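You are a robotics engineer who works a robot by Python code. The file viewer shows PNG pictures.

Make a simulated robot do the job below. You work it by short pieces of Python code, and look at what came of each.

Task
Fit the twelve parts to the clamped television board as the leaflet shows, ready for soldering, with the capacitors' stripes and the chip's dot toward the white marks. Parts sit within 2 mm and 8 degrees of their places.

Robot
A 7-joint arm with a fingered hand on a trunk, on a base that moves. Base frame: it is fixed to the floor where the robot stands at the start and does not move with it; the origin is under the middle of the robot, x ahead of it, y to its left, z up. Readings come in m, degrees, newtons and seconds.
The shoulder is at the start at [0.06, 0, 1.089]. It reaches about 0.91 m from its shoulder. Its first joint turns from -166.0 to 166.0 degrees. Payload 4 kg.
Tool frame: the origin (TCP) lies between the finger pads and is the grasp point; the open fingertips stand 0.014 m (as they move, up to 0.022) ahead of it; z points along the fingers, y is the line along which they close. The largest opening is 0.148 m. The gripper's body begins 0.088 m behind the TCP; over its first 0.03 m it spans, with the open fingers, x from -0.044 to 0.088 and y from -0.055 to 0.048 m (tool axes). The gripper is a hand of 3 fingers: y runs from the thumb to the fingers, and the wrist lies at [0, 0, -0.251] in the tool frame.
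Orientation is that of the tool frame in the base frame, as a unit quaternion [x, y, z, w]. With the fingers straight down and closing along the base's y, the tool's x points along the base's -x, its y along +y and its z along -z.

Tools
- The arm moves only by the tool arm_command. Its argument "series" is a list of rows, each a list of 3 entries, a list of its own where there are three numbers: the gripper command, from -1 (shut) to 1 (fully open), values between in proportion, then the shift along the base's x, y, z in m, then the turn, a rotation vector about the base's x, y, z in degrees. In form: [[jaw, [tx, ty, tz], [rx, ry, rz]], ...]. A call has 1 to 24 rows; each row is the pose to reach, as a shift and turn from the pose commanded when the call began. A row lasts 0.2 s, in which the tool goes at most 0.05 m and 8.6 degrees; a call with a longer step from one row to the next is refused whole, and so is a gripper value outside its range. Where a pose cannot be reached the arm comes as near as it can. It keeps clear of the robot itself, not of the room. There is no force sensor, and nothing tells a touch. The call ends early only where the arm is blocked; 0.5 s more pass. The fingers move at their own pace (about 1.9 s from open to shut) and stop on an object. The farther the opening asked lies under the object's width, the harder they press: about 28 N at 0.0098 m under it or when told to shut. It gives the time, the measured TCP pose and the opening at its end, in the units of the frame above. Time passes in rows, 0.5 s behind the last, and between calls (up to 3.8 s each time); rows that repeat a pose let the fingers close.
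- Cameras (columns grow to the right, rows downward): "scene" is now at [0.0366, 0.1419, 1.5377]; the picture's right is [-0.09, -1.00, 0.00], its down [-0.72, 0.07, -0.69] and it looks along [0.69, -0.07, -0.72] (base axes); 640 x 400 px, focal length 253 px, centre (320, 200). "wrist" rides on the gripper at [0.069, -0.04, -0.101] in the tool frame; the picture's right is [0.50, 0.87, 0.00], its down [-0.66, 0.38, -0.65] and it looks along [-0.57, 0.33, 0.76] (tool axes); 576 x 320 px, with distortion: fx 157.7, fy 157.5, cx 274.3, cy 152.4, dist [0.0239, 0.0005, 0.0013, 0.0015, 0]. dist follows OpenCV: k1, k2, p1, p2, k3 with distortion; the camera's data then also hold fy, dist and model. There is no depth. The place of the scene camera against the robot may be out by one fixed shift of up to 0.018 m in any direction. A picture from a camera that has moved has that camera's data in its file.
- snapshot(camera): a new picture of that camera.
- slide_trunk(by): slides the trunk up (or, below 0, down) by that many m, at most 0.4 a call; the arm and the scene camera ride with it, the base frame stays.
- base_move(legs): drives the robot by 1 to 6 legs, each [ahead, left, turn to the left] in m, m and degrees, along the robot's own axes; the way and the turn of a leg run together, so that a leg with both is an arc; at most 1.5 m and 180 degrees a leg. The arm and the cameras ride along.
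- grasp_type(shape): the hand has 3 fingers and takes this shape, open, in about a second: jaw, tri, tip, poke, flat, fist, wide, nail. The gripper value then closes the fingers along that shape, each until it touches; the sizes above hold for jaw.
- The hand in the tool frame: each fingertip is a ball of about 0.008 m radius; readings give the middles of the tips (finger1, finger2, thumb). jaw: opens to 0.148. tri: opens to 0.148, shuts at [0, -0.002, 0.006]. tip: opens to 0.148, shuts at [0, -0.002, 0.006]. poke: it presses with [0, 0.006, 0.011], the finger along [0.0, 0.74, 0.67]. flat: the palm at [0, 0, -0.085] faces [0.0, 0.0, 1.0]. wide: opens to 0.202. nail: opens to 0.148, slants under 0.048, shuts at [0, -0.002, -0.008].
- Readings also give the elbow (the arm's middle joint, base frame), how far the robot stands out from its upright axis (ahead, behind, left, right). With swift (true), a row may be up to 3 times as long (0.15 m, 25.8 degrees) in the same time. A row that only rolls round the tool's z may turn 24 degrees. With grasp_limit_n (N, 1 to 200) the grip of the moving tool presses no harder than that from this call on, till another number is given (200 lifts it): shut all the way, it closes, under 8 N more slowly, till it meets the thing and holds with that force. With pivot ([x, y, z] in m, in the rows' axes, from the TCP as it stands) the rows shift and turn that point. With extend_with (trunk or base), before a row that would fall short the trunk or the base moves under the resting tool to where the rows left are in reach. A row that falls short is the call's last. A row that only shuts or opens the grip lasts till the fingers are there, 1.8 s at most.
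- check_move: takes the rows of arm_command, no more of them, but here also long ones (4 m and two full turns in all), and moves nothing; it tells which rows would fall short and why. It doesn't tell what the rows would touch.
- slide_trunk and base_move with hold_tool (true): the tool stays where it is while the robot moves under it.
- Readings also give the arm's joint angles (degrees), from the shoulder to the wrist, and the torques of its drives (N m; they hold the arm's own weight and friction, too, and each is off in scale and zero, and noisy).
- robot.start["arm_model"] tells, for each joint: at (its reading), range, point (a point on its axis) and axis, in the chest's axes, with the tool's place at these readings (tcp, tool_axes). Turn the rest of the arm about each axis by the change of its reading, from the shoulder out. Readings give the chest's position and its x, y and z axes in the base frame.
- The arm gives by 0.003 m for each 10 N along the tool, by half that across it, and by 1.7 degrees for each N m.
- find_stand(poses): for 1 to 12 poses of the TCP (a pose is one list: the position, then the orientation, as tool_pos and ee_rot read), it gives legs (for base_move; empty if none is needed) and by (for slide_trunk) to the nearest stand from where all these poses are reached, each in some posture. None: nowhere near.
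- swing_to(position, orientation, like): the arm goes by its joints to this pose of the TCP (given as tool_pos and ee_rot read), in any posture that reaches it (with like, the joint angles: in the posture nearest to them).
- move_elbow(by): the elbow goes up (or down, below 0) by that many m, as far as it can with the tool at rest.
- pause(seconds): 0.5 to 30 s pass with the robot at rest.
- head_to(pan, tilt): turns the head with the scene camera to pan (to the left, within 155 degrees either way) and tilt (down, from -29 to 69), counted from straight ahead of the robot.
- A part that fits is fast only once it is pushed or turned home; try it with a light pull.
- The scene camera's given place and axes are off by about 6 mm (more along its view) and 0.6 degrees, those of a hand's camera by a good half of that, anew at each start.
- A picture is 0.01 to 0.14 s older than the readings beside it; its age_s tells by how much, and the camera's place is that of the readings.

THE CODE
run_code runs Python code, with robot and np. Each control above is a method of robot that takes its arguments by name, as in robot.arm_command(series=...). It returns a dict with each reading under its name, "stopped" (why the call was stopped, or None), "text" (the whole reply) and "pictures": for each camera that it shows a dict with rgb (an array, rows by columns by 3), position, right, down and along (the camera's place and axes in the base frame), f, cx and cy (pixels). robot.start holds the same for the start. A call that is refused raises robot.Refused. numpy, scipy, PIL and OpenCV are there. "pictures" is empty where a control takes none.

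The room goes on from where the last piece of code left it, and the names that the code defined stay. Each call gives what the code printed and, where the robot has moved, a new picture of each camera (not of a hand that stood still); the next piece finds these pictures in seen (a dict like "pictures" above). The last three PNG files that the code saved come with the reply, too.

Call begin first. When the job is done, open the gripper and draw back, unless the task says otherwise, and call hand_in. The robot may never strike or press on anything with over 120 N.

Request:
begin()

```text
The code runs in /workdir/runs/start0.
t: 0.0
tool_pos: [0.2883, -0.19, 1.0523]
ee_rot: [0.0, 1.0, 0.0, -0.001]
finger_gap: 0.148
shape: jaw
fingertips: [[0.0714, 0.0406, 0.006], [-0.0712, 0.0413, 0.0058], [0.0007, -0.0816, 0.0064]]
joint angles: [40.1, -6.8, 0.3, 125.8, 0.0, 61.0, -129.8]
joint torques: [0.12, -5.6, -0.01, -5.47, -0.01, 0.02, -0.03]
elbow: [0.0562, 0.0018, 1.4258]
trunk travel left (down, up): [-0.524, 0.066]
robot x, y, heading: [-0.0005, 0.0021, 0.1]
stands out: [0.371, 0.285, 0.327, 0.281]
chest position: [0.0002, 0.0001, 1.0889]
chest axes: [[1.0, 0.0, 0.0], [0.0, 1.0, 0.0], [0.0, 0.0, 1.0]]
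head pan, tilt: [-5.4, 46.1]
at 0 s; pictures: scene, wrist
```

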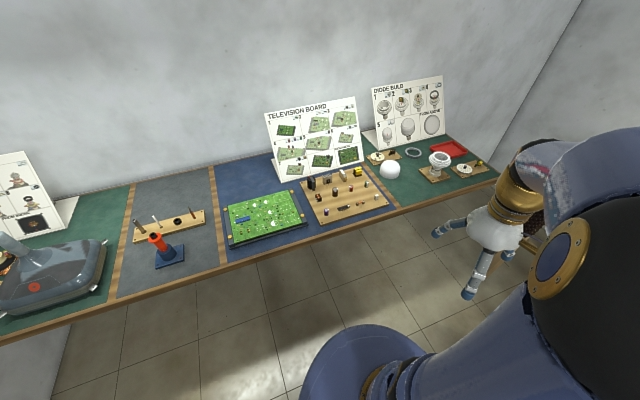

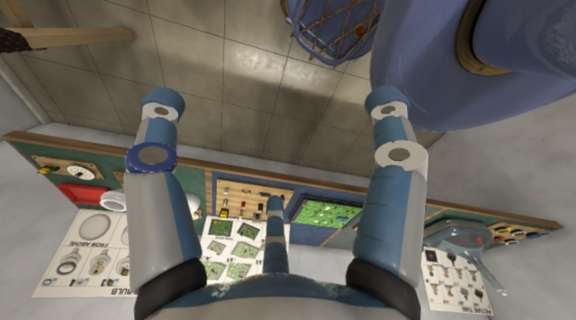

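```python
import json, cv2
from PIL import Image
s=robot.start
for k,v in s.items():
    if k not in('pictures',): print(k,':',v)
for c,p in s['pictures'].items():
    print(c,{k:v for k,v in p.items() if k!='rgb'}, p['rgb'].shape)
im=Image.fromarray(s['pictures']['scene']['rgb'])
im.crop((200,80,420,260)).resize((1320,1080),Image.LANCZOS).save('a.png')
```

```text
stopped : None
text : t: 0.0
tool_pos: [0.2883, -0.19, 1.0523]
ee_rot: [0.0, 1.0, 0.0, -0.001]
finger_gap: 0.148
shape: jaw
fingertips: [[0.0714, 0.0406, 0.006], [-0.0712, 0.0413, 0.0058], [0.0007, -0.0816, 0.0064]]
joint angles: [40.1, -6.8, 0.3, 125.8, 0.0, 61.0, -129.8]
joint torques: [0.12, -5.6, -0.01, -5.47, -0.01, 0.02, -0.03]
elbow: [0.0562, 0.0018, 1.4258]
trunk travel left (down, up): [-0.524, 0.066]
robot x, y, heading: [-0.0005, 0.0021, 0.1]
stands out: [0.371, 0.285, 0.327, 0.281]
chest position: [0.0002, 0.0001, 1.0889]
chest axes: [[1.0, 0.0, 0.0], [0.0, 1.0, 0.0], [0.0, 0.0, 1.0]]
head pan, tilt: [-5.4, 46.1]
t : 0.0
tool_pos : [0.2883, -0.19, 1.0523]
ee_rot : [0.0, 1.0, 0.0, -0.001]
finger_gap : 0.148
shape : jaw
fingertips : [[0.0714, 0.0406, 0.006], [-0.0712, 0.0413, 0.0058], [0.0007, -0.0816, 0.0064]]
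joint angles : [40.1, -6.8, 0.3, 125.8, 0.0, 61.0, -129.8]
joint torques : [0.12, -5.6, -0.01, -5.47, -0.01, 0.02, -0.03]
elbow : [0.0562, 0.0018, 1.4258]
trunk travel left (down, up) : [-0.524, 0.066]
robot x, y, heading : [-0.0005, 0.0021, 0.1]
stands out : [0.371, 0.285, 0.327, 0.281]
chest position : [0.0002, 0.0001, 1.0889]
chest axes : [[1.0, 0.0, 0.0], [0.0, 1.0, 0.0], [0.0, 0.0, 1.0]]
head pan, tilt : [-5.4, 46.1]
arm_model : {'at': [40.13, -6.79, 0.33, 125.81, 0.03, 60.97, -129.82], 'range': [[-164.0, 164.0], [-84.0, 118.0], [-147.0, 147.0], [2.0, 147.0], [-164.0, 164.0], [-115.0, 115.0], [-172.0, 172.0]], 'point': [[0.06, 0.0, -0.1617], [0.06, 0.0, 0.0002], [0.0509, 0.0077, 0.1005], [0.0575, 0.0024, 0.3388], [0.1406, -0.0669, 0.3205], [0.2883, -0.19, 0.2137], [0.2882, -0.19, 0.1437]], 'axis': [[0.0, 0.0, -1.0], [0.6446, 0.7645, 0.0], [-0.0904, 0.0762, 0.993], [0.6401, 0.7683, -0.0007], [0.6715, -0.56, -0.4852], [0.6404, 0.7681, -0.0002], [-0.0001, -0.0001, -1.0]], 'slides': [False, False, False, False, False, False, False], 'tcp': [0.2882, -0.1901, -0.0369], 'tool_axes': [[-1.0, 0.0, 0.0001], [0.0, 1.0, -0.0001], [-0.0001, -0.0001, -1.0]]}
scene {'position': array([0.0366, 0.1419, 1.5377]), 'right': array([-0.0938, -0.9956,  0.    ]), 'down': array([-0.7168,  0.0675, -0.694 ]), 'along': array([ 0.691 , -0.0651, -0.72  ]), 'f': 253.2, 'cx': 320.0, 'cy': 200.0, 'age_s': 0.026} (400, 640, 3)
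wrist {'position': array([ 0.2185, -0.228 ,  1.1528]), 'right': array([-4.988e-01,  8.667e-01, -5.000e-04]), 'down': array([0.6565, 0.3782, 0.6527]), 'along': array([ 0.5659,  0.3252, -0.7577]), 'f': 157.7, 'cx': 274.3, 'cy': 152.4, 'fy': 157.5, 'dist': array([0.0239, 0.0005, 0.0013, 0.0015, 0.    ]), 'model': 'radial', 'age_s': 0.035} (320, 576, 3)
at 0 s; pictures: a.png
```

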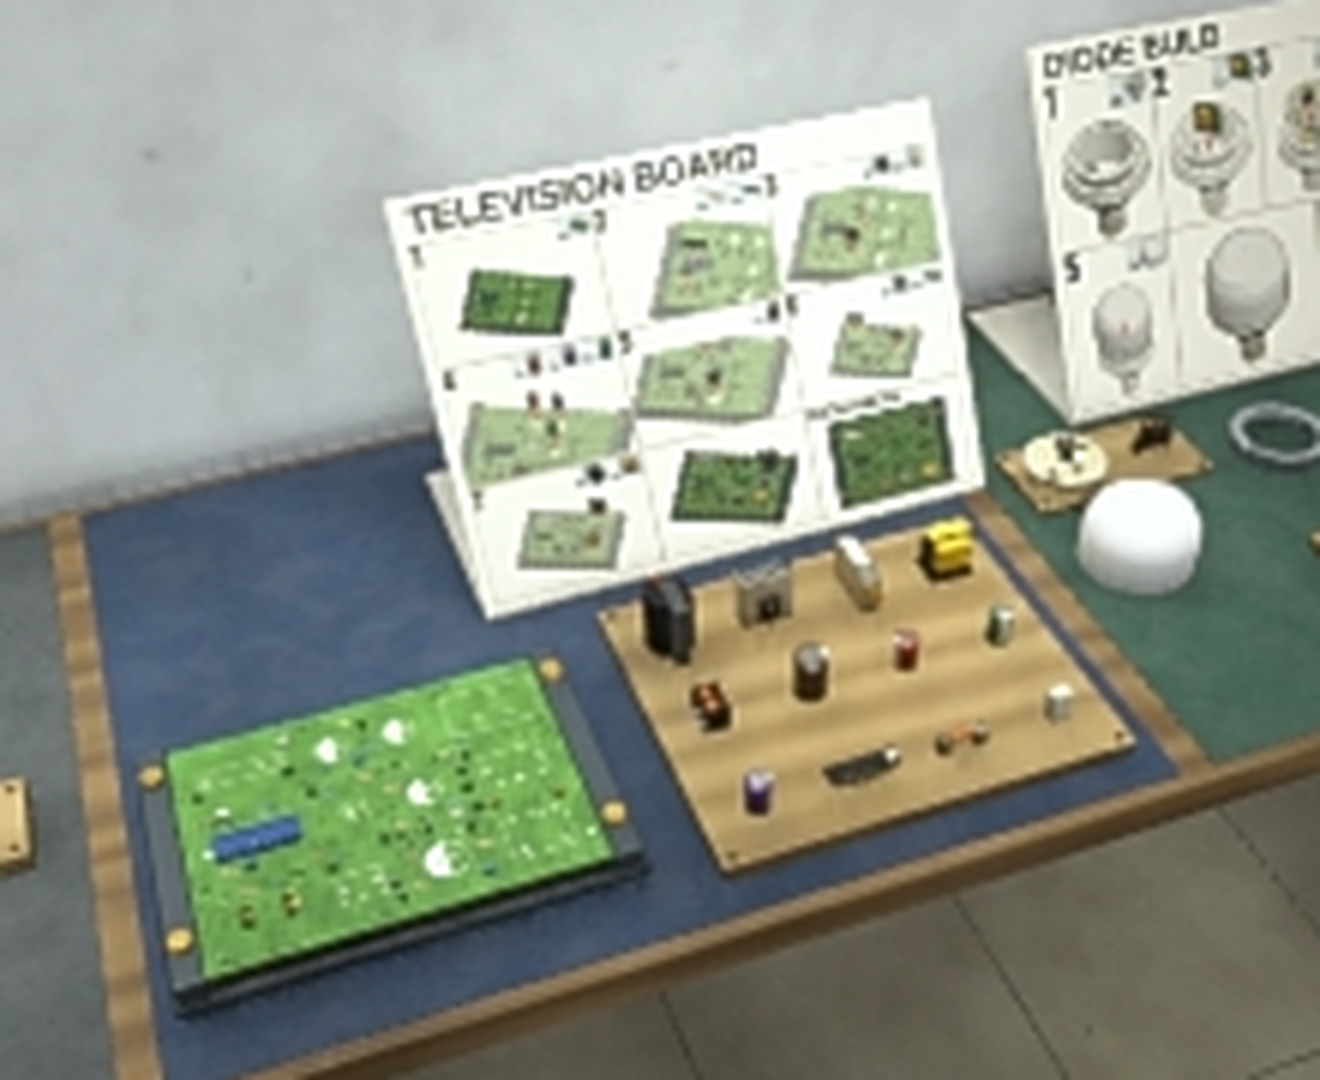

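```python
from scipy.spatial.transform import Rotation as Rot
np.set_printoptions(precision=4,suppress=True,linewidth=160)
def camR(p): return np.array([p['right'],p['down'],p['along']],float)
def camK(p):
    return np.array([[p['f'],0,p['cx']],[0,p.get('fy',p['f']),p['cy']],[0,0,1.]]), np.array(p.get('dist',np.zeros(5)),float)
def ray(p,uv):
    K,d=camK(p)
    n=cv2.undistortPoints(np.array(uv,float).reshape(-1,1,2),K,d).reshape(-1,2)
    r=np.c_[n,np.ones(len(n))]@camR(p)
    r/=np.linalg.norm(r,axis=1)[:,None]
    return r if np.ndim(uv)>1 else r[0]
def onz(p,uv,z):
    r=ray(p,uv); o=np.array(p['position'])
    return o+r*((z-o[2])/r[...,2])[...,None]
def proj(p,X):
    K,d=camK(p); X=np.array(X,float)
    c=(X.reshape(-1,3)-p['position'])@camR(p).T
    uv=cv2.projectPoints(c,np.zeros(3),np.zeros(3),K,d)[0].reshape(-1,2)
    return uv if X.ndim>1 else uv[0]
def tri(obs):
    A=np.zeros((3,3));b=np.zeros(3)
    for p,uv in obs:
        r=ray(p,uv);M=np.eye(3)-np.outer(r,r);A+=M;b+=M@p['position']
    X=np.linalg.solve(A,b)
    return X,[float(np.linalg.norm(proj(p,X)-uv).round(1)) for p,uv in obs]
def crop(p,box,sc,name):
    im=Image.fromarray(p['rgb']).crop(box)
    im.resize((im.width*sc,im.height*sc),Image.BICUBIC).save(name)
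S0=s['pictures']['scene'];W0=s['pictures']['wrist']
crop(W0,(190,160,390,290),6,'a.png')
for z in(0.7,0.75,0.8,0.85):
    print(z,onz(S0,[[0,344],[500,178],[229,247],[307,222],[322,225],[389,204],[282,183],[364,162]],z)[:,:2].ravel())
```

```text
0.7 [ 0.3386  1.0674  0.9085 -0.847   0.6205  0.4431  0.7167  0.1332  0.6947  0.0715  0.7862 -0.2424  0.9736  0.2412  1.1007 -0.1958]
0.75 [ 0.3206  1.0122  0.8564 -0.7879  0.5857  0.4252  0.6761  0.1337  0.6554  0.0757  0.7415 -0.2195  0.9176  0.2352  1.0372 -0.1756]
0.8 [ 0.3026  0.9569  0.8044 -0.7289  0.5508  0.4072  0.6355  0.1342  0.6162  0.0799  0.6967 -0.1965  0.8617  0.2293  0.9737 -0.1555]
0.85 [ 0.2845  0.9017  0.7523 -0.6699  0.5159  0.3892  0.595   0.1347  0.5769  0.0841  0.652  -0.1736  0.8058  0.2234  0.9101 -0.1353]
at 0 s; pictures: a.png
```

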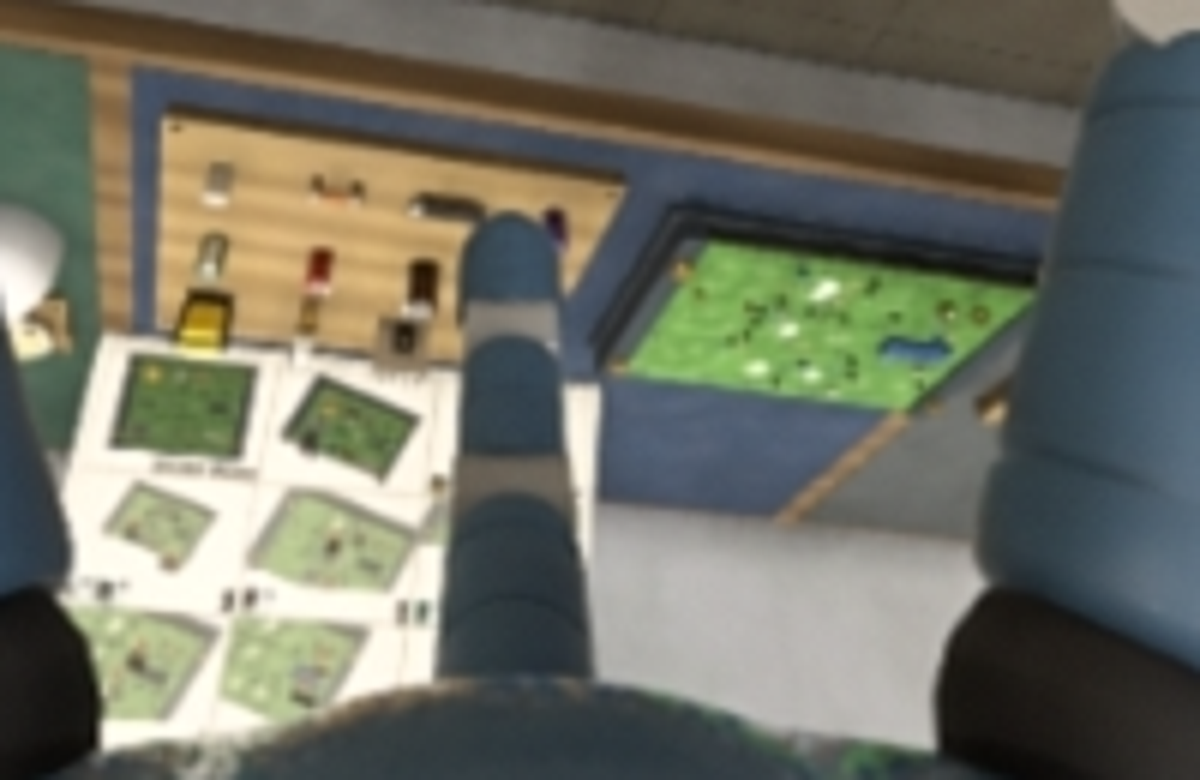

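```python
def cs(x,y): return (200+(x+.5)/6-.5,80+(y+.5)/6-.5)
def cw(x,y): return (190+(x+.5)/6-.5,160+(y+.5)/6-.5)
for n,a,b in [('tray near right',(1122,737),(177,128)),('tray near left',(733,857),(610,195)),('big cap mark',(440,860),(824,290)),('mark2',(421,792),(788,329)),('m3',(393,731),(758,368)),('m4',(326,749),(812,375)),('socket',(255,840),(915,350)),('leaflet br',(985,490),(104,336))]:
    print(n,tri([(S0,cs(*a)),(W0,cw(*b))]))
```

```text
tray near right (array([ 0.6914, -0.1812,  0.8077]), [1.6, 2.0])
tray near left (array([0.6279, 0.0801, 0.7969]), [0.6, 0.6])
big cap mark (array([0.6345, 0.2601, 0.8065]), [0.7, 0.6])
mark2 (array([0.6895, 0.2743, 0.8069]), [1.0, 0.9])
m3 (array([0.7478, 0.2954, 0.8055]), [0.8, 0.7])
m4 (array([0.7353, 0.3382, 0.8055]), [0.8, 0.7])
socket (array([0.6634, 0.3752, 0.8056]), [0.4, 0.3])
leaflet br (array([ 0.9786, -0.1527,  0.7941]), [1.3, 1.6])
at 0 s; pictures: none, as the robot has not moved
```

```python
r=robot.base_move(legs=[[0,0,16.6],[0.17,-0.07,0]])
print(r['text'])
```

```text
t: 2.8
tool_pos: [0.5127, -0.1166, 1.0523]
ee_rot: [-0.146, 0.989, 0.0, 0.0]
finger_gap: 0.148
shape: jaw
fingertips: [[0.0714, 0.0406, 0.006], [-0.0712, 0.0413, 0.0058], [0.0007, -0.0816, 0.0064]]
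joint angles: [40.1, -6.8, 0.3, 125.8, 0.0, 61.0, -129.8]
joint torques: [0.25, -5.41, -0.14, -5.38, 0.09, -0.1, -0.06]
elbow: [0.2379, 0.0022, 1.4287]
trunk travel left (down, up): [-0.524, 0.066]
robot x, y, heading: [0.1851, -0.0183, 16.8]
stands out: [0.37, 0.345, 0.328, 0.289]
chest position: [0.1822, -0.0173, 1.0883]
chest axes: [[0.9574, 0.2888, 0.0007], [-0.2888, 0.9574, -0.0002], [-0.0008, 0.0, 1.0]]
head pan, tilt: [-5.4, 46.0]
at 3 s; pictures: scene, wrist
```

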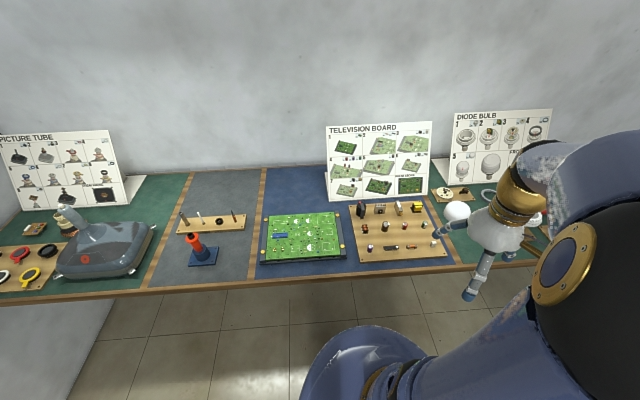

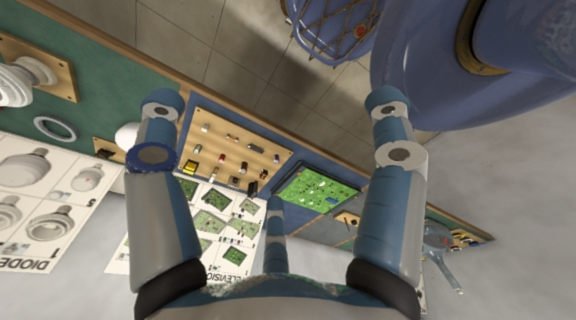

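```python
S1=seen['scene'];W1=seen['wrist']
crop(S1,(250,110,460,275),6,'a.png')
crop(W1,(90,90,380,290),4,'b.png')
```

```text
at 3 s; pictures: a.png, b.png
```

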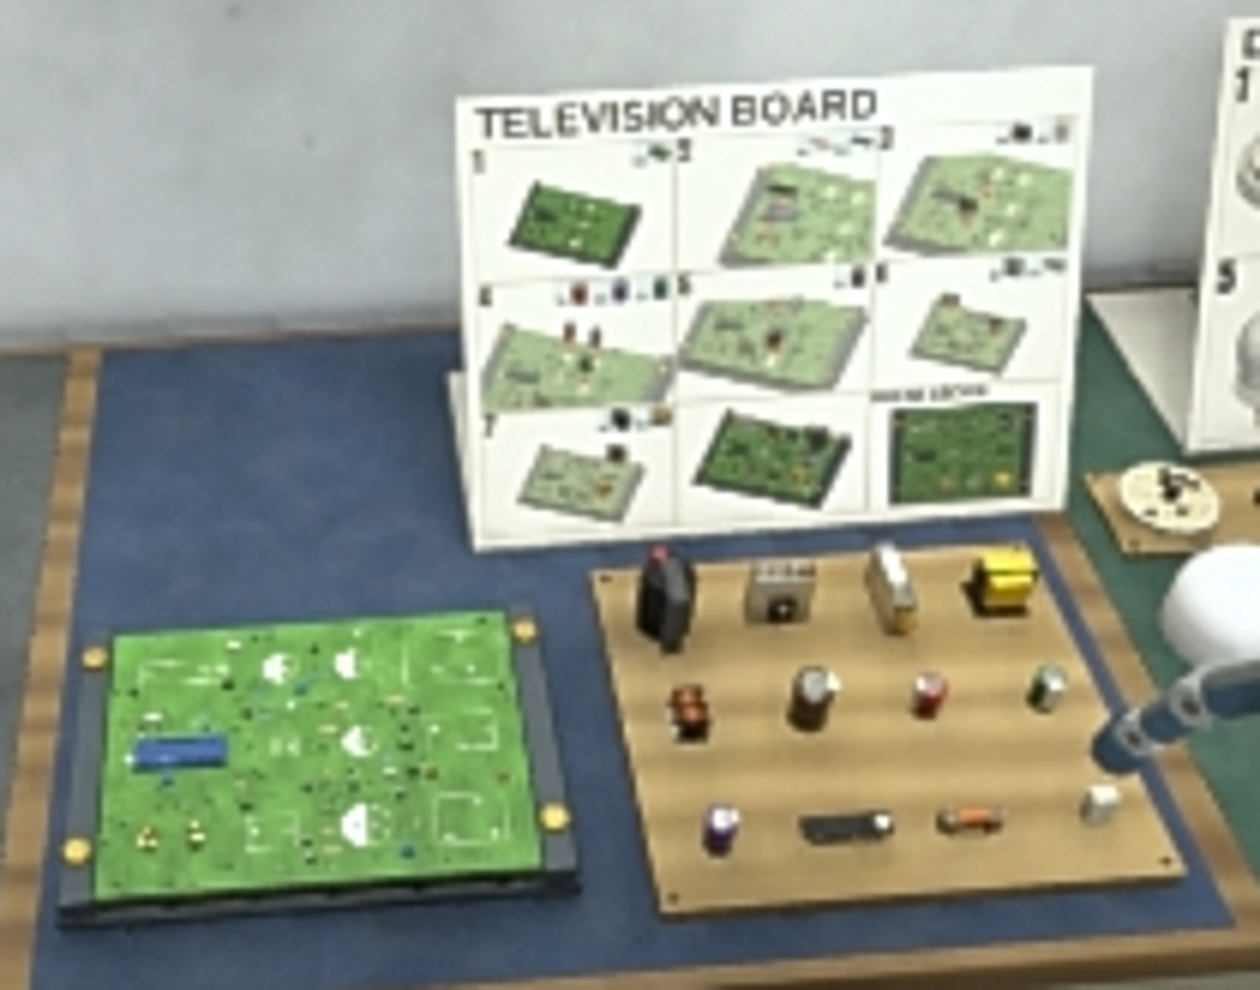

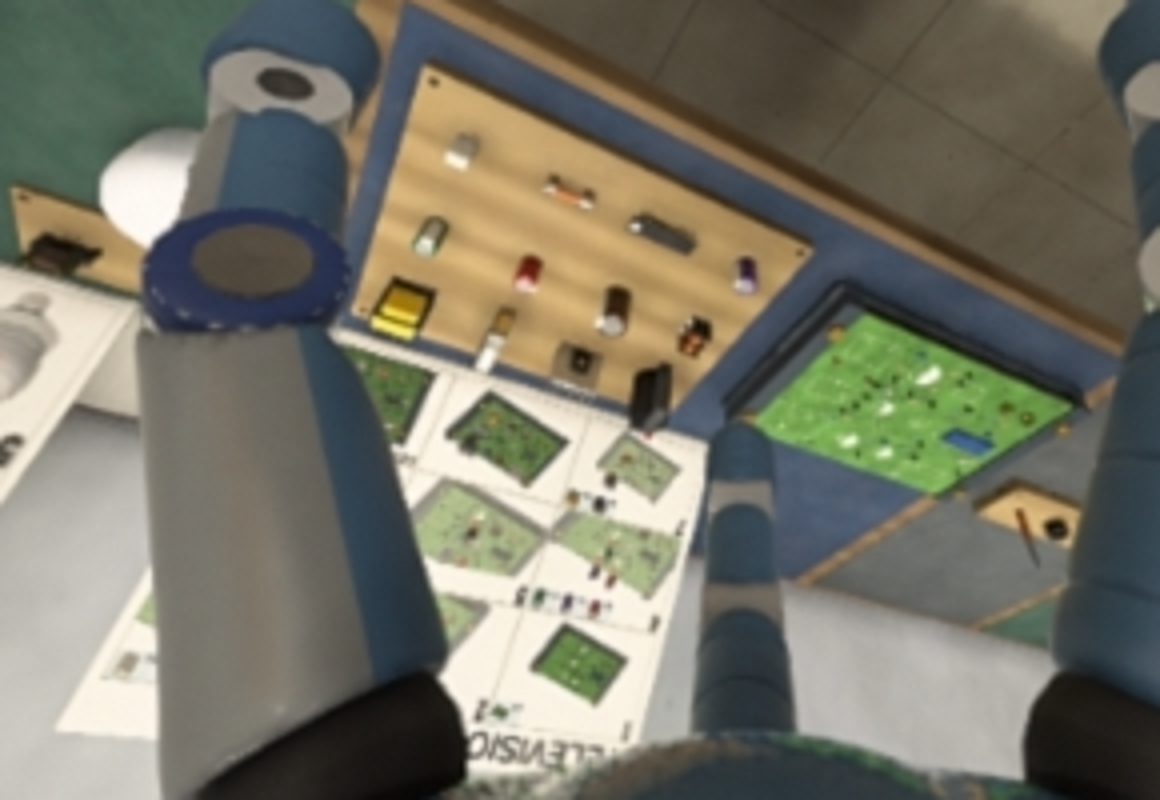

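```python
def mk(x0,y0,sc): return lambda x,y:(x0+(x+.5)/sc-.5,y0+(y+.5)/sc-.5)
c1=mk(250,110,6);w1=mk(90,90,4)
TH=np.radians(16.6)
RT=Rot.from_euler('z',TH).as_matrix()  # bench->base
def T(X): return np.array(X)@RT
def B(X): return np.array(X)@RT.T
for n,o in [('leaf TL',[(S0,cs(384,200)),(S1,c1(457,97))]),
 ('leaf TR',[(S0,cs(928,98)),(S1,c1(1092,67)),(W1,w1(57,728))]),
 ('leaf BL',[(S0,cs(490,617)),(S1,c1(476,550)),(W1,w1(709,441))]),
 ('leaf BR',[(S0,cs(985,490)),(S1,c1(1063,509)),(W0,cw(104,336))]),
 ('tray NR',[(S0,cs(1122,737)),(S1,c1(1165,861)),(W1,w1(433,82)),(W0,cw(177,128))]),
 ('tray NL',[(S0,cs(733,857)),(S1,c1(672,898)),(W1,w1(799,253)),(W0,cw(610,195))]),
 ('big',[(S0,cs(440,860)),(S1,c1(358,825)),(W1,w1(929,375)),(W0,cw(824,290))]),
 ]:
    X,e=tri(o);print(n,X,T(X),e)
```

```text
leaf TL [1.087  0.2887 1.0105] [ 1.1242 -0.0339  1.0105] [0.1, 0.1]
leaf TR [ 1.1402 -0.1117  1.0406] [ 1.0607 -0.4328  1.0406] [1.4, 2.3, 9.2]
leaf BL [0.8868 0.2355 0.7802] [ 0.9171 -0.0276  0.7802] [0.2, 1.0, 1.2]
leaf BR [ 0.9898 -0.155   0.7918] [ 0.9043 -0.4313  0.7918] [0.8, 2.0, 2.6]
tray NR [ 0.6973 -0.1795  0.8082] [ 0.617  -0.3713  0.8082] [1.5, 2.3, 3.4, 3.0]
tray NL [0.6323 0.0814 0.7962] [ 0.6292 -0.1026  0.7962] [0.6, 1.0, 0.9, 1.3]
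big [0.6371 0.2606 0.8067] [0.685  0.0677 0.8067] [0.3, 1.1, 0.2, 1.1]
at 3 s; pictures: none, as the robot has not moved
```

```python
LAST={'r':r}
JAW={'v':1.0}
def rd(): return LAST['r']
def keep(r):
    LAST['r']=r
    if r.get('stopped'): print('STOPPED',r['stopped'])
    return r
def pose():
    r=rd(); return T(r['tool_pos']), RT.T@Rot.from_quat(r['ee_rot']).as_matrix()
RD=np.diag([-1.,1,-1])
def Rz(a): return Rot.from_euler('z',a,degrees=True).as_matrix()
def Ry(a): return Rot.from_euler('y',a,degrees=True).as_matrix()
def Rx(a): return Rot.from_euler('x',a,degrees=True).as_matrix()
def rows_to(p,R,jaw,step=0.04,astep=7.5,p0=None,R0=None):
    if p0 is None: p0,R0=pose()
    if R is None: R=R0
    d=B(np.array(p)-p0); w=B(Rot.from_matrix(R@R0.T).as_rotvec(degrees=True))
    n=int(max(1,np.ceil(np.linalg.norm(d)/step),np.ceil(np.linalg.norm(w)/astep)))
    return [[jaw,list(map(float,d*(i+1)/n)),list(map(float,w*(i+1)/n))] for i in range(n)]
def go(p,R=None,jaw=None,step=0.04,astep=7.5,**kw):
    if jaw is not None: JAW['v']=jaw
    if R is None: R=pose()[1]
    for it in range(8):
        rows=rows_to(p,R,JAW['v'],step,astep)
        r=keep(robot.arm_command(series=rows[:24],**kw))
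        if len(rows)<=24 or r.get('stopped'): break
    return r
def snap(c='wrist'):
    r=robot.snapshot(camera=c); p=dict(r['pictures'][c])
    for k in('position','right','down','along'): p[k]=T(p[k])
    p['tp'],p['tR']=pose(); p['tips']=rd().get('fingertips')
    return p
def st():
    p,R=pose(); r=rd()
    print('t',r['t'],'p',p,'rpy',Rot.from_matrix(R@RD.T).as_euler('xyz',degrees=True).round(2),'gap',r['finger_gap'],'q',r['joint angles'])
def up(p,sc,name,box=None,rot=0):
    im=Image.fromarray(p['rgb'])
    if box: im=im.crop(box)
    im=im.resize((int(im.width*sc),int(im.height*sc)),Image.BICUBIC)
    if rot: im=im.rotate(rot,expand=True)
    im.save(name)
keep(robot.grasp_type(shape='wide'))
r=go([0.68,-0.25,1.0],Rz(-30)@RD); st(); print(r['text'])
```

```text
t 6.0 p [ 0.6813 -0.2493  1.0006] rpy [ -0.34  -0.04 -30.04] gap 0.1993 q [25.4, 26.9, 4.7, 91.5, -2.7, 61.7, -79.7]
t: 6.0
tool_pos: [0.7241, -0.0443, 1.0006]
ee_rot: [0.117, 0.993, -0.003, 0.0]
finger_gap: 0.1993
shape: wide
fingertips: [[0.0937, 0.0543, -0.0112], [-0.0941, 0.0533, -0.011], [-0.0004, -0.1081, -0.0127]]
joint angles: [25.4, 26.9, 4.7, 91.5, -2.7, 61.7, -79.7]
joint torques: [0.55, -14.24, 0.0, -5.67, 0.0, 0.09, -0.05]
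elbow: [0.4232, -0.0232, 1.3723]
joints allow a turn about the tool's z of: [300.0, -130.0]
trunk travel left (down, up): [-0.524, 0.066]
robot x, y, heading: [0.1848, -0.0182, 16.8]
stands out: [0.631, 0.345, 0.327, 0.289]
chest position: [0.1817, -0.0176, 1.0896]
chest axes: [[0.9574, 0.2887, -0.0001], [-0.2887, 0.9574, 0.0], [0.0001, 0.0, 1.0]]
head pan, tilt: [-5.4, 46.1]
at 6 s; pictures: scene, wrist
```

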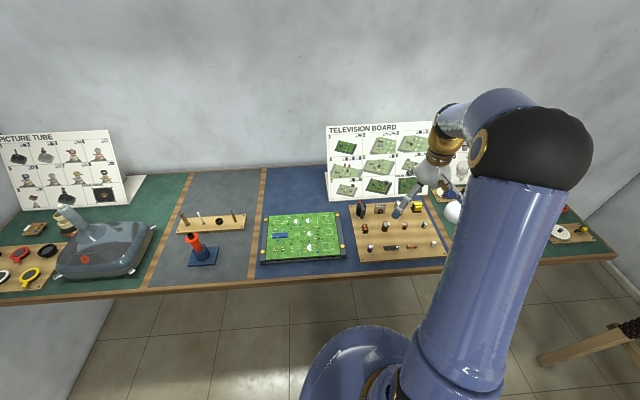

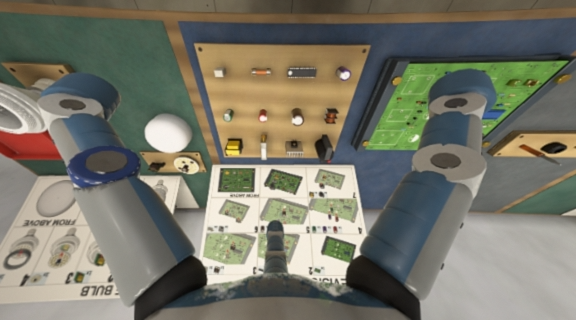

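```python
W2=snap()
Rl=Ry(-35)@Rz(-30)@RD
print(Rl[:,2])
r=go([0.93,-0.23,0.975],Rl); st()
W3=snap(); up(W3,2.5,'a.png',rot=180); up(W2,2.5,'b.png',rot=180)
```

```text
[ 0.5736  0.     -0.8192]
t 8.6 p [ 0.9252 -0.229   0.9775] rpy [ 19.73 -29.73 -35.02] gap 0.1993 q [23.4, 47.1, 11.8, 70.0, 3.8, 30.0, -80.6]
at 9 s; pictures: scene, wrist, a.png, b.png
```

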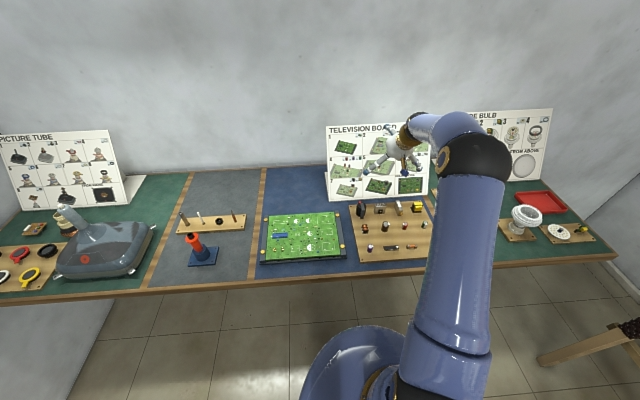

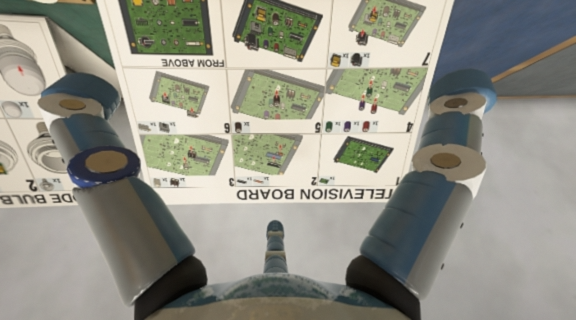

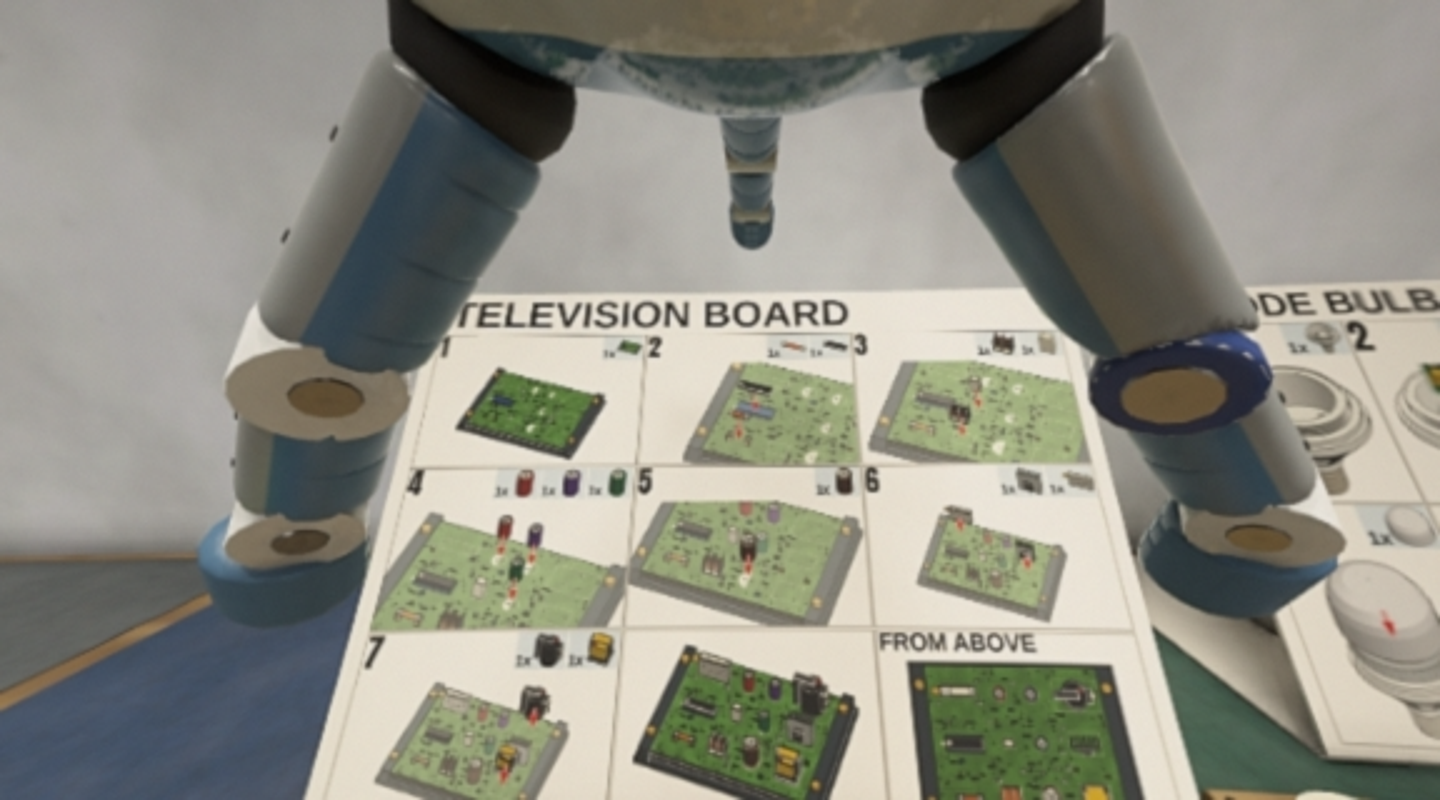

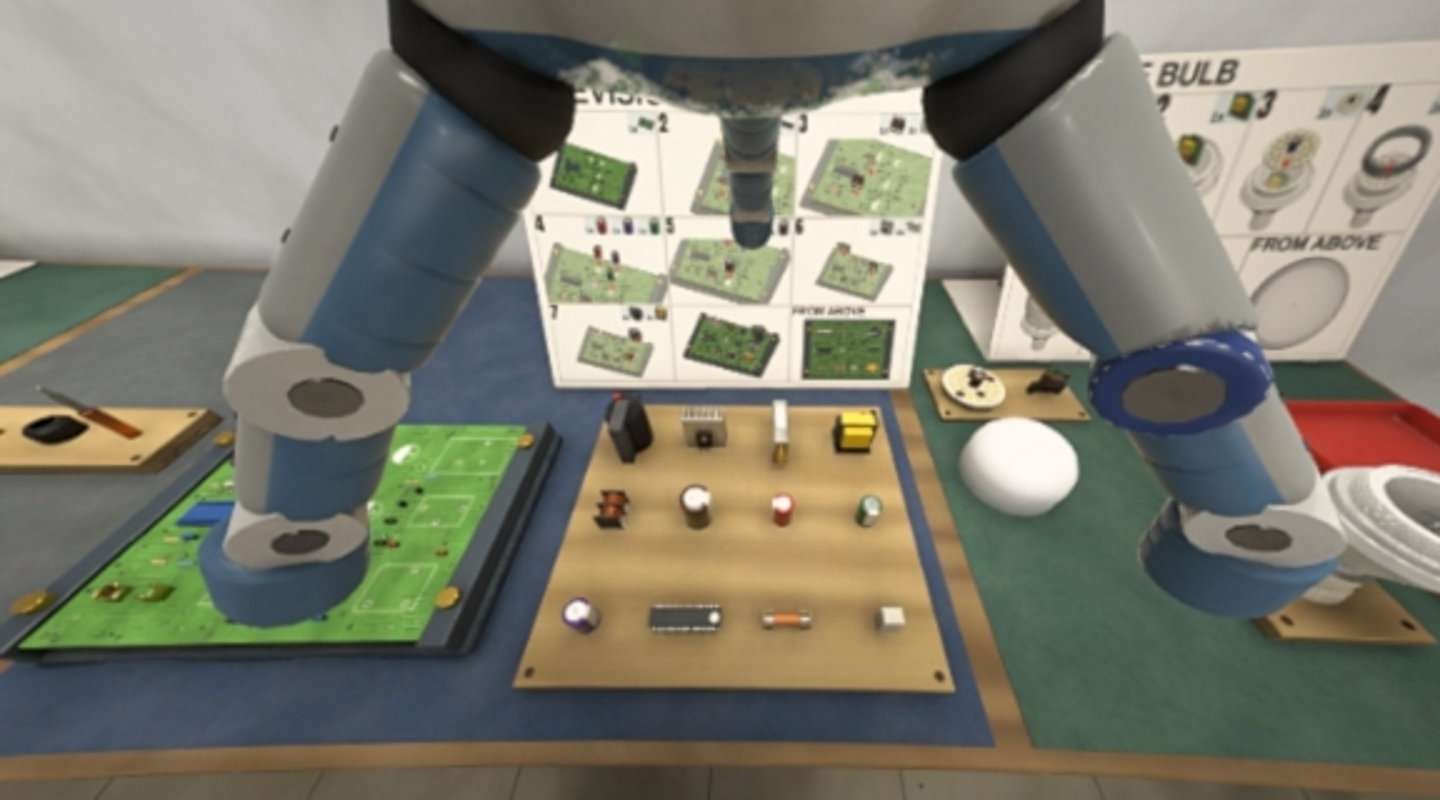

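```python
def rr(sc,W=576,H=320): return lambda x,y:(W-1-((x+.5)/sc-.5),H-1-((y+.5)/sc-.5))
f=rr(2.5)
P=[]
for a,b in [((664,215),(637,465)),((796,216),(864,465)),((669,305),(621,628)),((793,305),(877,626)),((803,124),(861,345)),((663,124),(654,347)),((893,322),(1114,665)),((804,322),(908,663)),((539,224),(415,482)),((555,312),(373,652))]:
    X,e=tri([(W2,f(*a)),(W3,f(*b))]);print(X,e);P.append(X)
P=np.array(P);c=P.mean(0);n=np.linalg.svd(P-c)[2][2];n*=np.sign(n[2]);print(c,n,(P-c)@n)
LC,LN=c,n
print(r['text'])
```

```text
[ 1.03   -0.1566  0.9254] [0.7, 1.1]
[ 1.0105 -0.2911  0.933 ] [0.5, 0.8]
[ 0.9969 -0.1517  0.8385] [0.1, 0.3]
[ 0.9838 -0.2946  0.8497] [0.7, 1.4]
[ 1.0436 -0.2939  0.9982] [0.1, 0.1]
[ 1.0471 -0.1667  0.9969] [0.7, 1.0]
[ 0.9632 -0.4031  0.8447] [1.5, 3.3]
[ 0.9735 -0.3082  0.8353] [1.0, 2.2]
[ 1.0234 -0.0271  0.9175] [0.8, 1.3]
[ 0.9795 -0.0276  0.8405] [0.5, 1.0]
[ 1.0052 -0.2121  0.898 ] [-0.9176  0.0561  0.3935] [-0.0089  0.0045 -0.0125 -0.004  -0.0005  0.003   0.0068 -0.001   0.0013  0.0112]
t: 8.6
tool_pos: [0.9521, 0.0449, 0.9775]
ee_rot: [0.109, 0.947, 0.123, 0.276]
finger_gap: 0.1993
shape: wide
fingertips: [[0.0937, 0.0543, -0.0112], [-0.0941, 0.0533, -0.011], [-0.0004, -0.1081, -0.0127]]
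joint angles: [23.4, 47.1, 11.8, 70.0, 3.8, 30.0, -80.6]
joint torques: [-0.05, -19.12, 0.91, -5.82, 0.04, -0.52, 0.0]
elbow: [0.5064, -0.0221, 1.2913]
joints allow a turn about the tool's z of: [290.0, -130.0]
trunk travel left (down, up): [-0.524, 0.066]
robot x, y, heading: [0.1848, -0.0182, 16.8]
stands out: [0.849, 0.345, 0.327, 0.289]
chest position: [0.1818, -0.0175, 1.0896]
chest axes: [[0.9574, 0.2887, -0.0002], [-0.2887, 0.9574, -0.0001], [0.0001, 0.0001, 1.0]]
head pan, tilt: [-5.4, 46.1]
at 9 s; pictures: none, as the robot has not moved
```

```python
def settle(n=2):
    return keep(robot.arm_command(series=[[JAW['v'],[0,0,0],[0,0,0]]]*n))
Rl=Ry(-40)@Rz(-30)@RD
LV=[]
for v in(-0.35,-0.22,-0.1):
    go([0.915,v,0.905],Rl,step=0.03);settle();st();LV.append(snap())
def rect(p,sc=3000,vr=(-0.02,-0.44),hr=(0.16,-0.14)):
    ev=np.array([0,1.,0]);ev-=LN*(ev@LN);ev/=np.linalg.norm(ev);eh=np.cross(ev,LN);eh*=np.sign(eh[2])
    a=np.arange(vr[0],vr[1],-1/sc)-LC[1];b=np.arange(hr[0],hr[1],-1/sc)
    X=LC+a[None,:,None]*ev+b[:,None,None]*eh
    uv=proj(p,X.reshape(-1,3)).reshape(len(b),len(a),2).astype(np.float32)
    return cv2.remap(p['rgb'],uv[...,0],uv[...,1],cv2.INTER_CUBIC)
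Image.fromarray(rect(LV[0],7000,(-0.27,-0.44),(0.05,-0.14))).save('a.png')
Image.fromarray(rect(LV[1],7000,(-0.14,-0.31),(0.05,-0.14))).save('b.png')
Image.fromarray(rect(LV[2],7000,(-0.01,-0.18),(0.05,-0.14))).save('c.png')
```

```text
t 10.7 p [ 0.9204 -0.3514  0.9016] rpy [ 22.72 -33.89 -37.3 ] gap 0.1993 q [39.2, 60.5, 21.9, 63.0, 4.5, 23.6, -97.2]
t 12.6 p [ 0.9131 -0.2235  0.9057] rpy [ 22.74 -33.95 -36.95] gap 0.1993 q [26.8, 50.0, 15.9, 82.2, 5.2, 10.8, -85.5]
t 14.6 p [ 0.9136 -0.0955  0.9031] rpy [ 22.7  -33.98 -36.83] gap 0.1993 q [4.6, 46.1, 2.1, 88.4, 8.2, 5.5, -71.6]
at 15 s; pictures: scene, wrist, a.png, b.png, c.png
```

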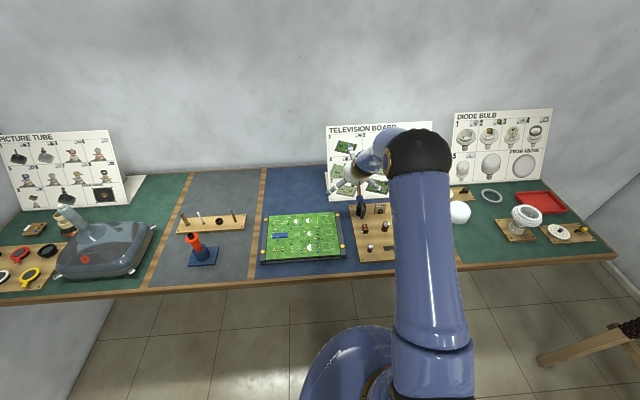

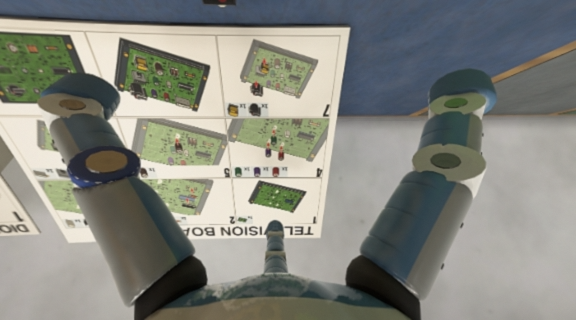

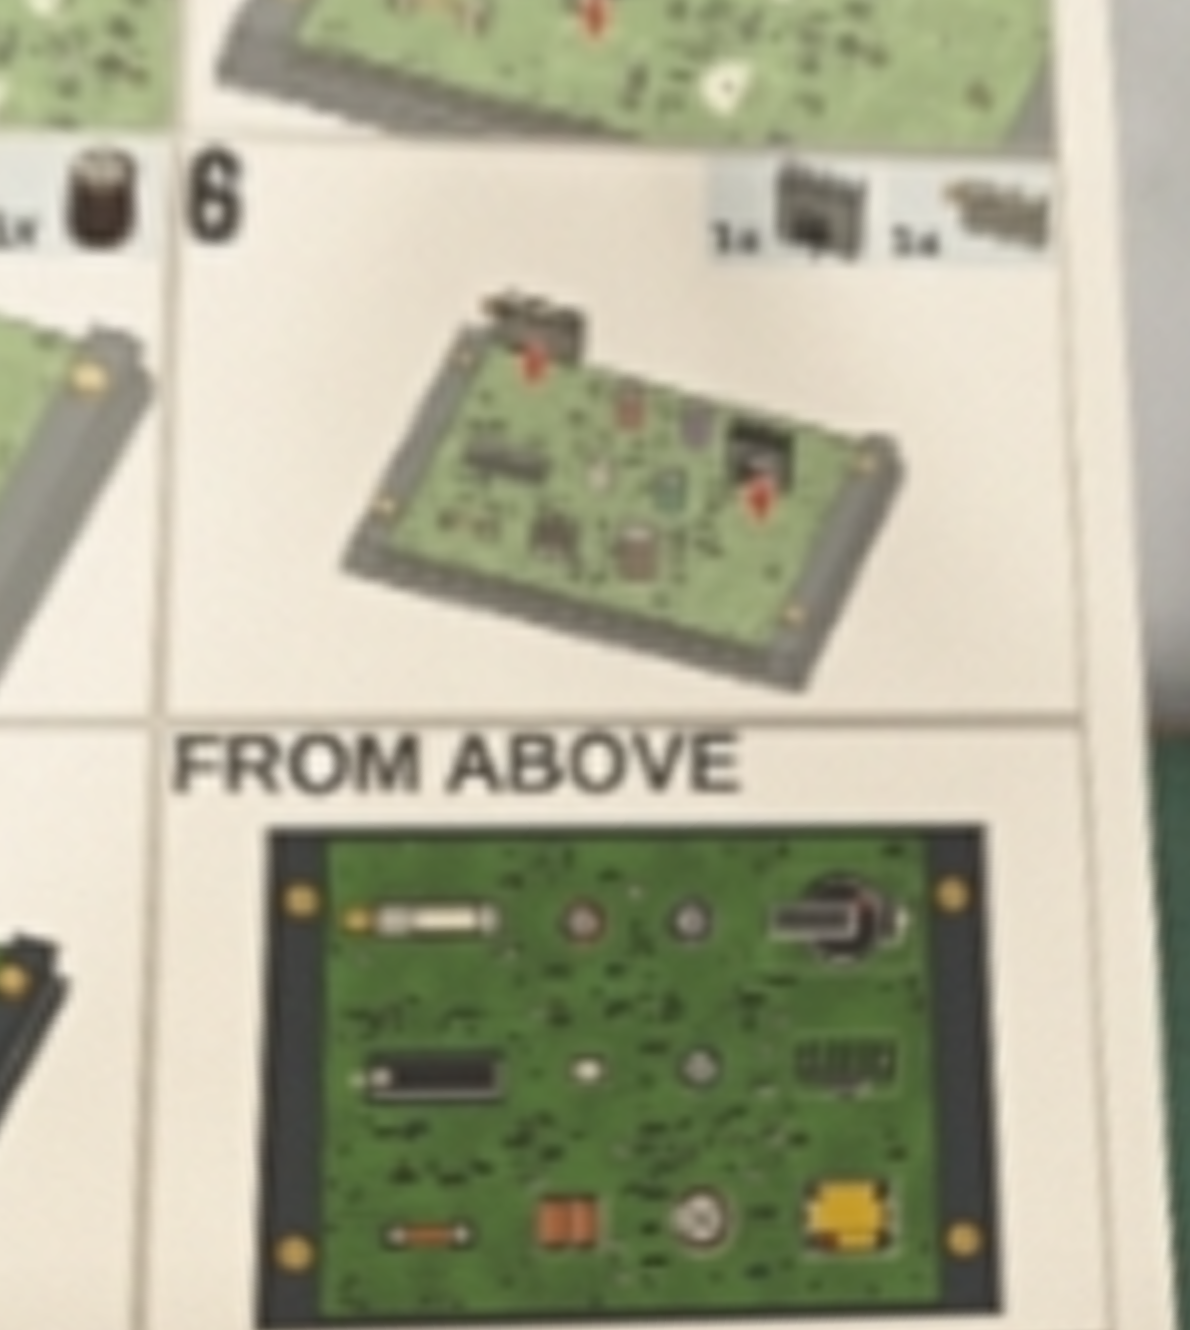

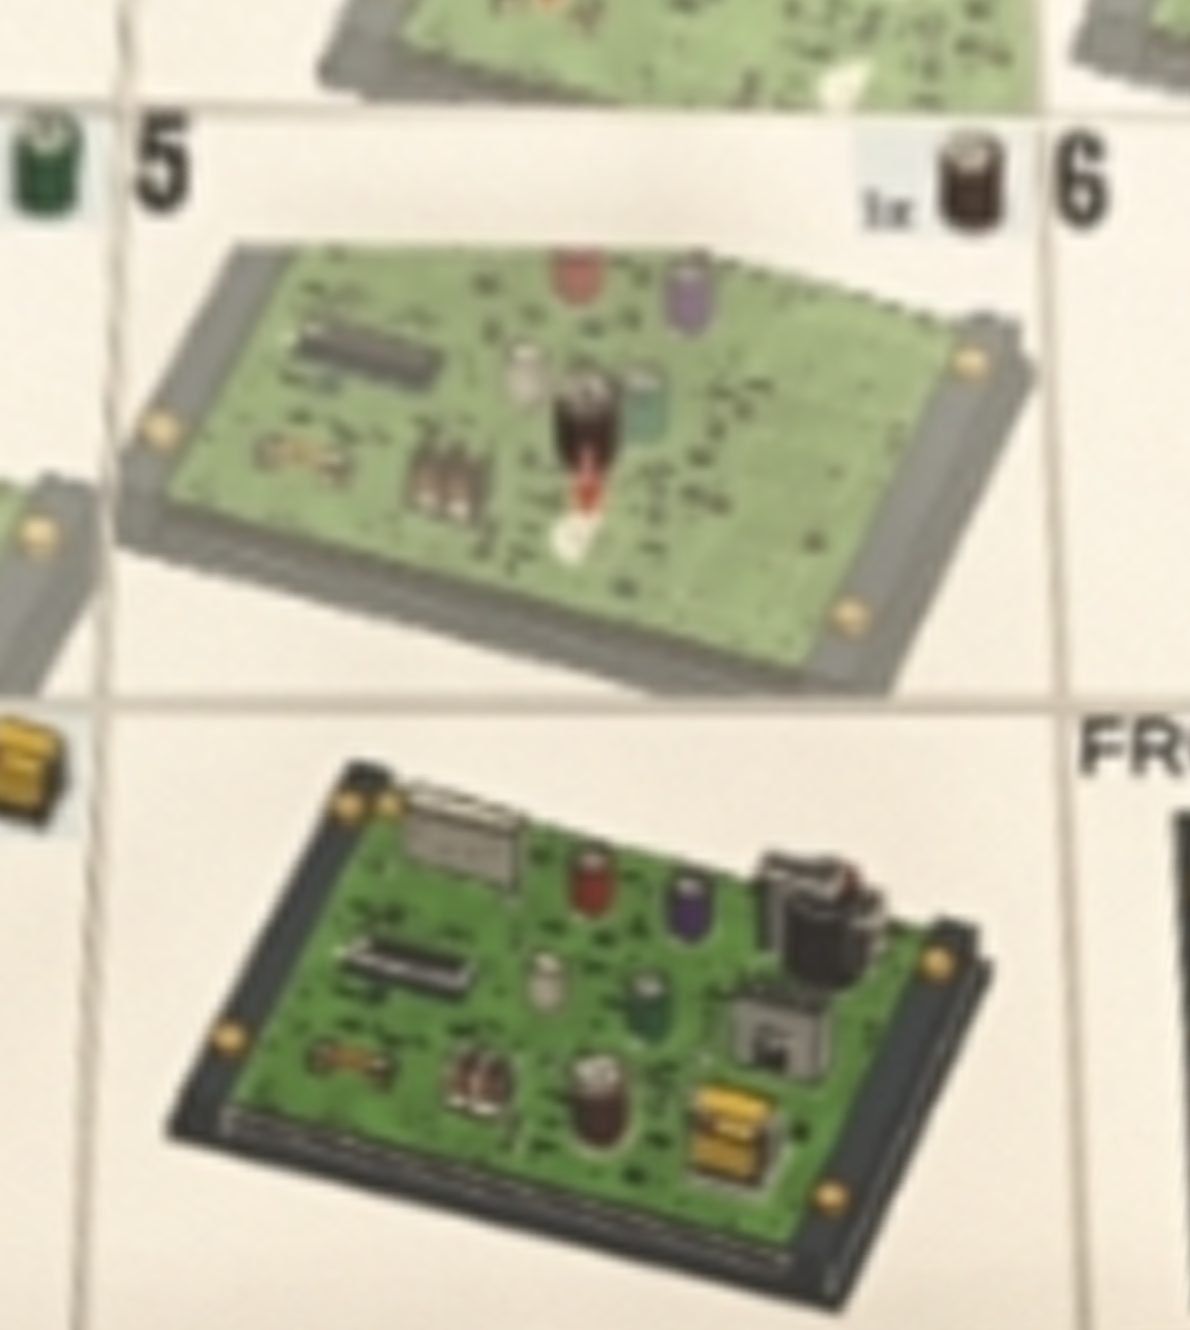

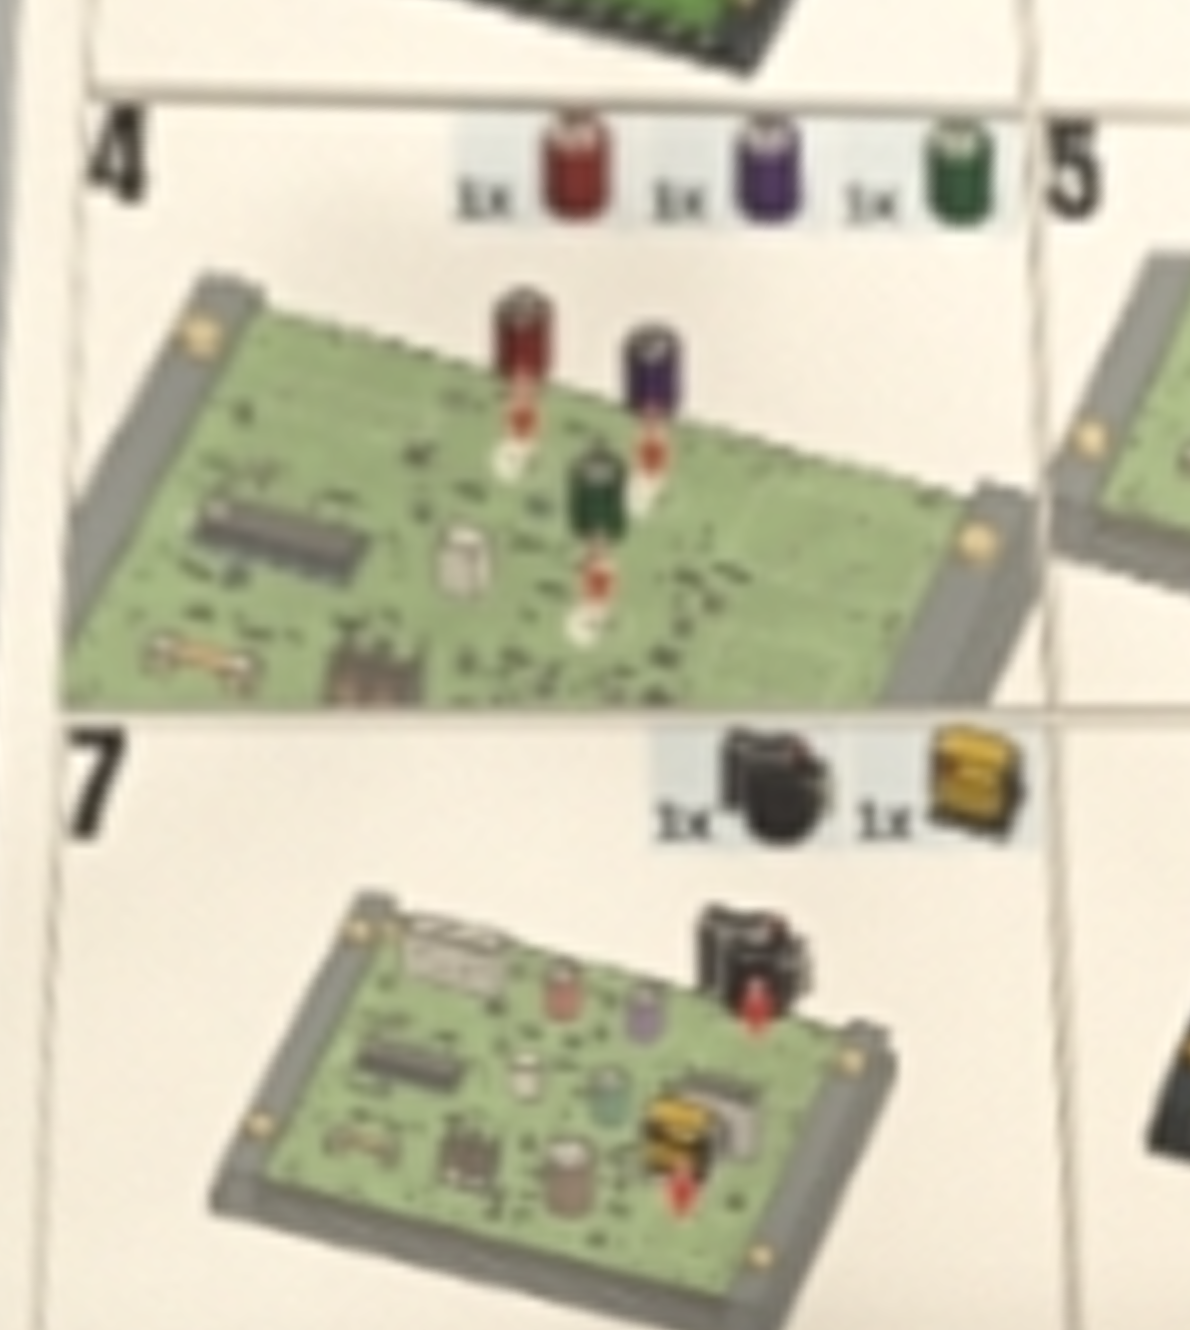

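```python
go([0.935,-0.29,1.0],Rl,step=0.03);settle();st();LV.append(snap())
go([0.95,-0.29,1.03],Ry(-25)@Rz(-30)@RD,step=0.03);settle();st();LV.append(snap())
Image.fromarray(rect(LV[-1],5000,(-0.14,-0.44),(0.15,0.0))).save('a.png')
Image.fromarray(rect(LV[-2],5000,(-0.14,-0.44),(0.15,0.0))).save('b.png')
```

```text
t 17.1 p [ 0.9381 -0.2918  1.0012] rpy [ 22.78 -33.19 -36.89] gap 0.1993 q [29.4, 50.1, 13.4, 62.1, 9.5, 32.3, -90.3]
t 18.5 p [ 0.9479 -0.2918  1.028 ] rpy [ 14.41 -23.34 -32.95] gap 0.1993 q [21.1, 68.9, 5.7, 14.3, 3.8, 71.3, -80.4]
at 19 s; pictures: scene, wrist, a.png, b.png
```

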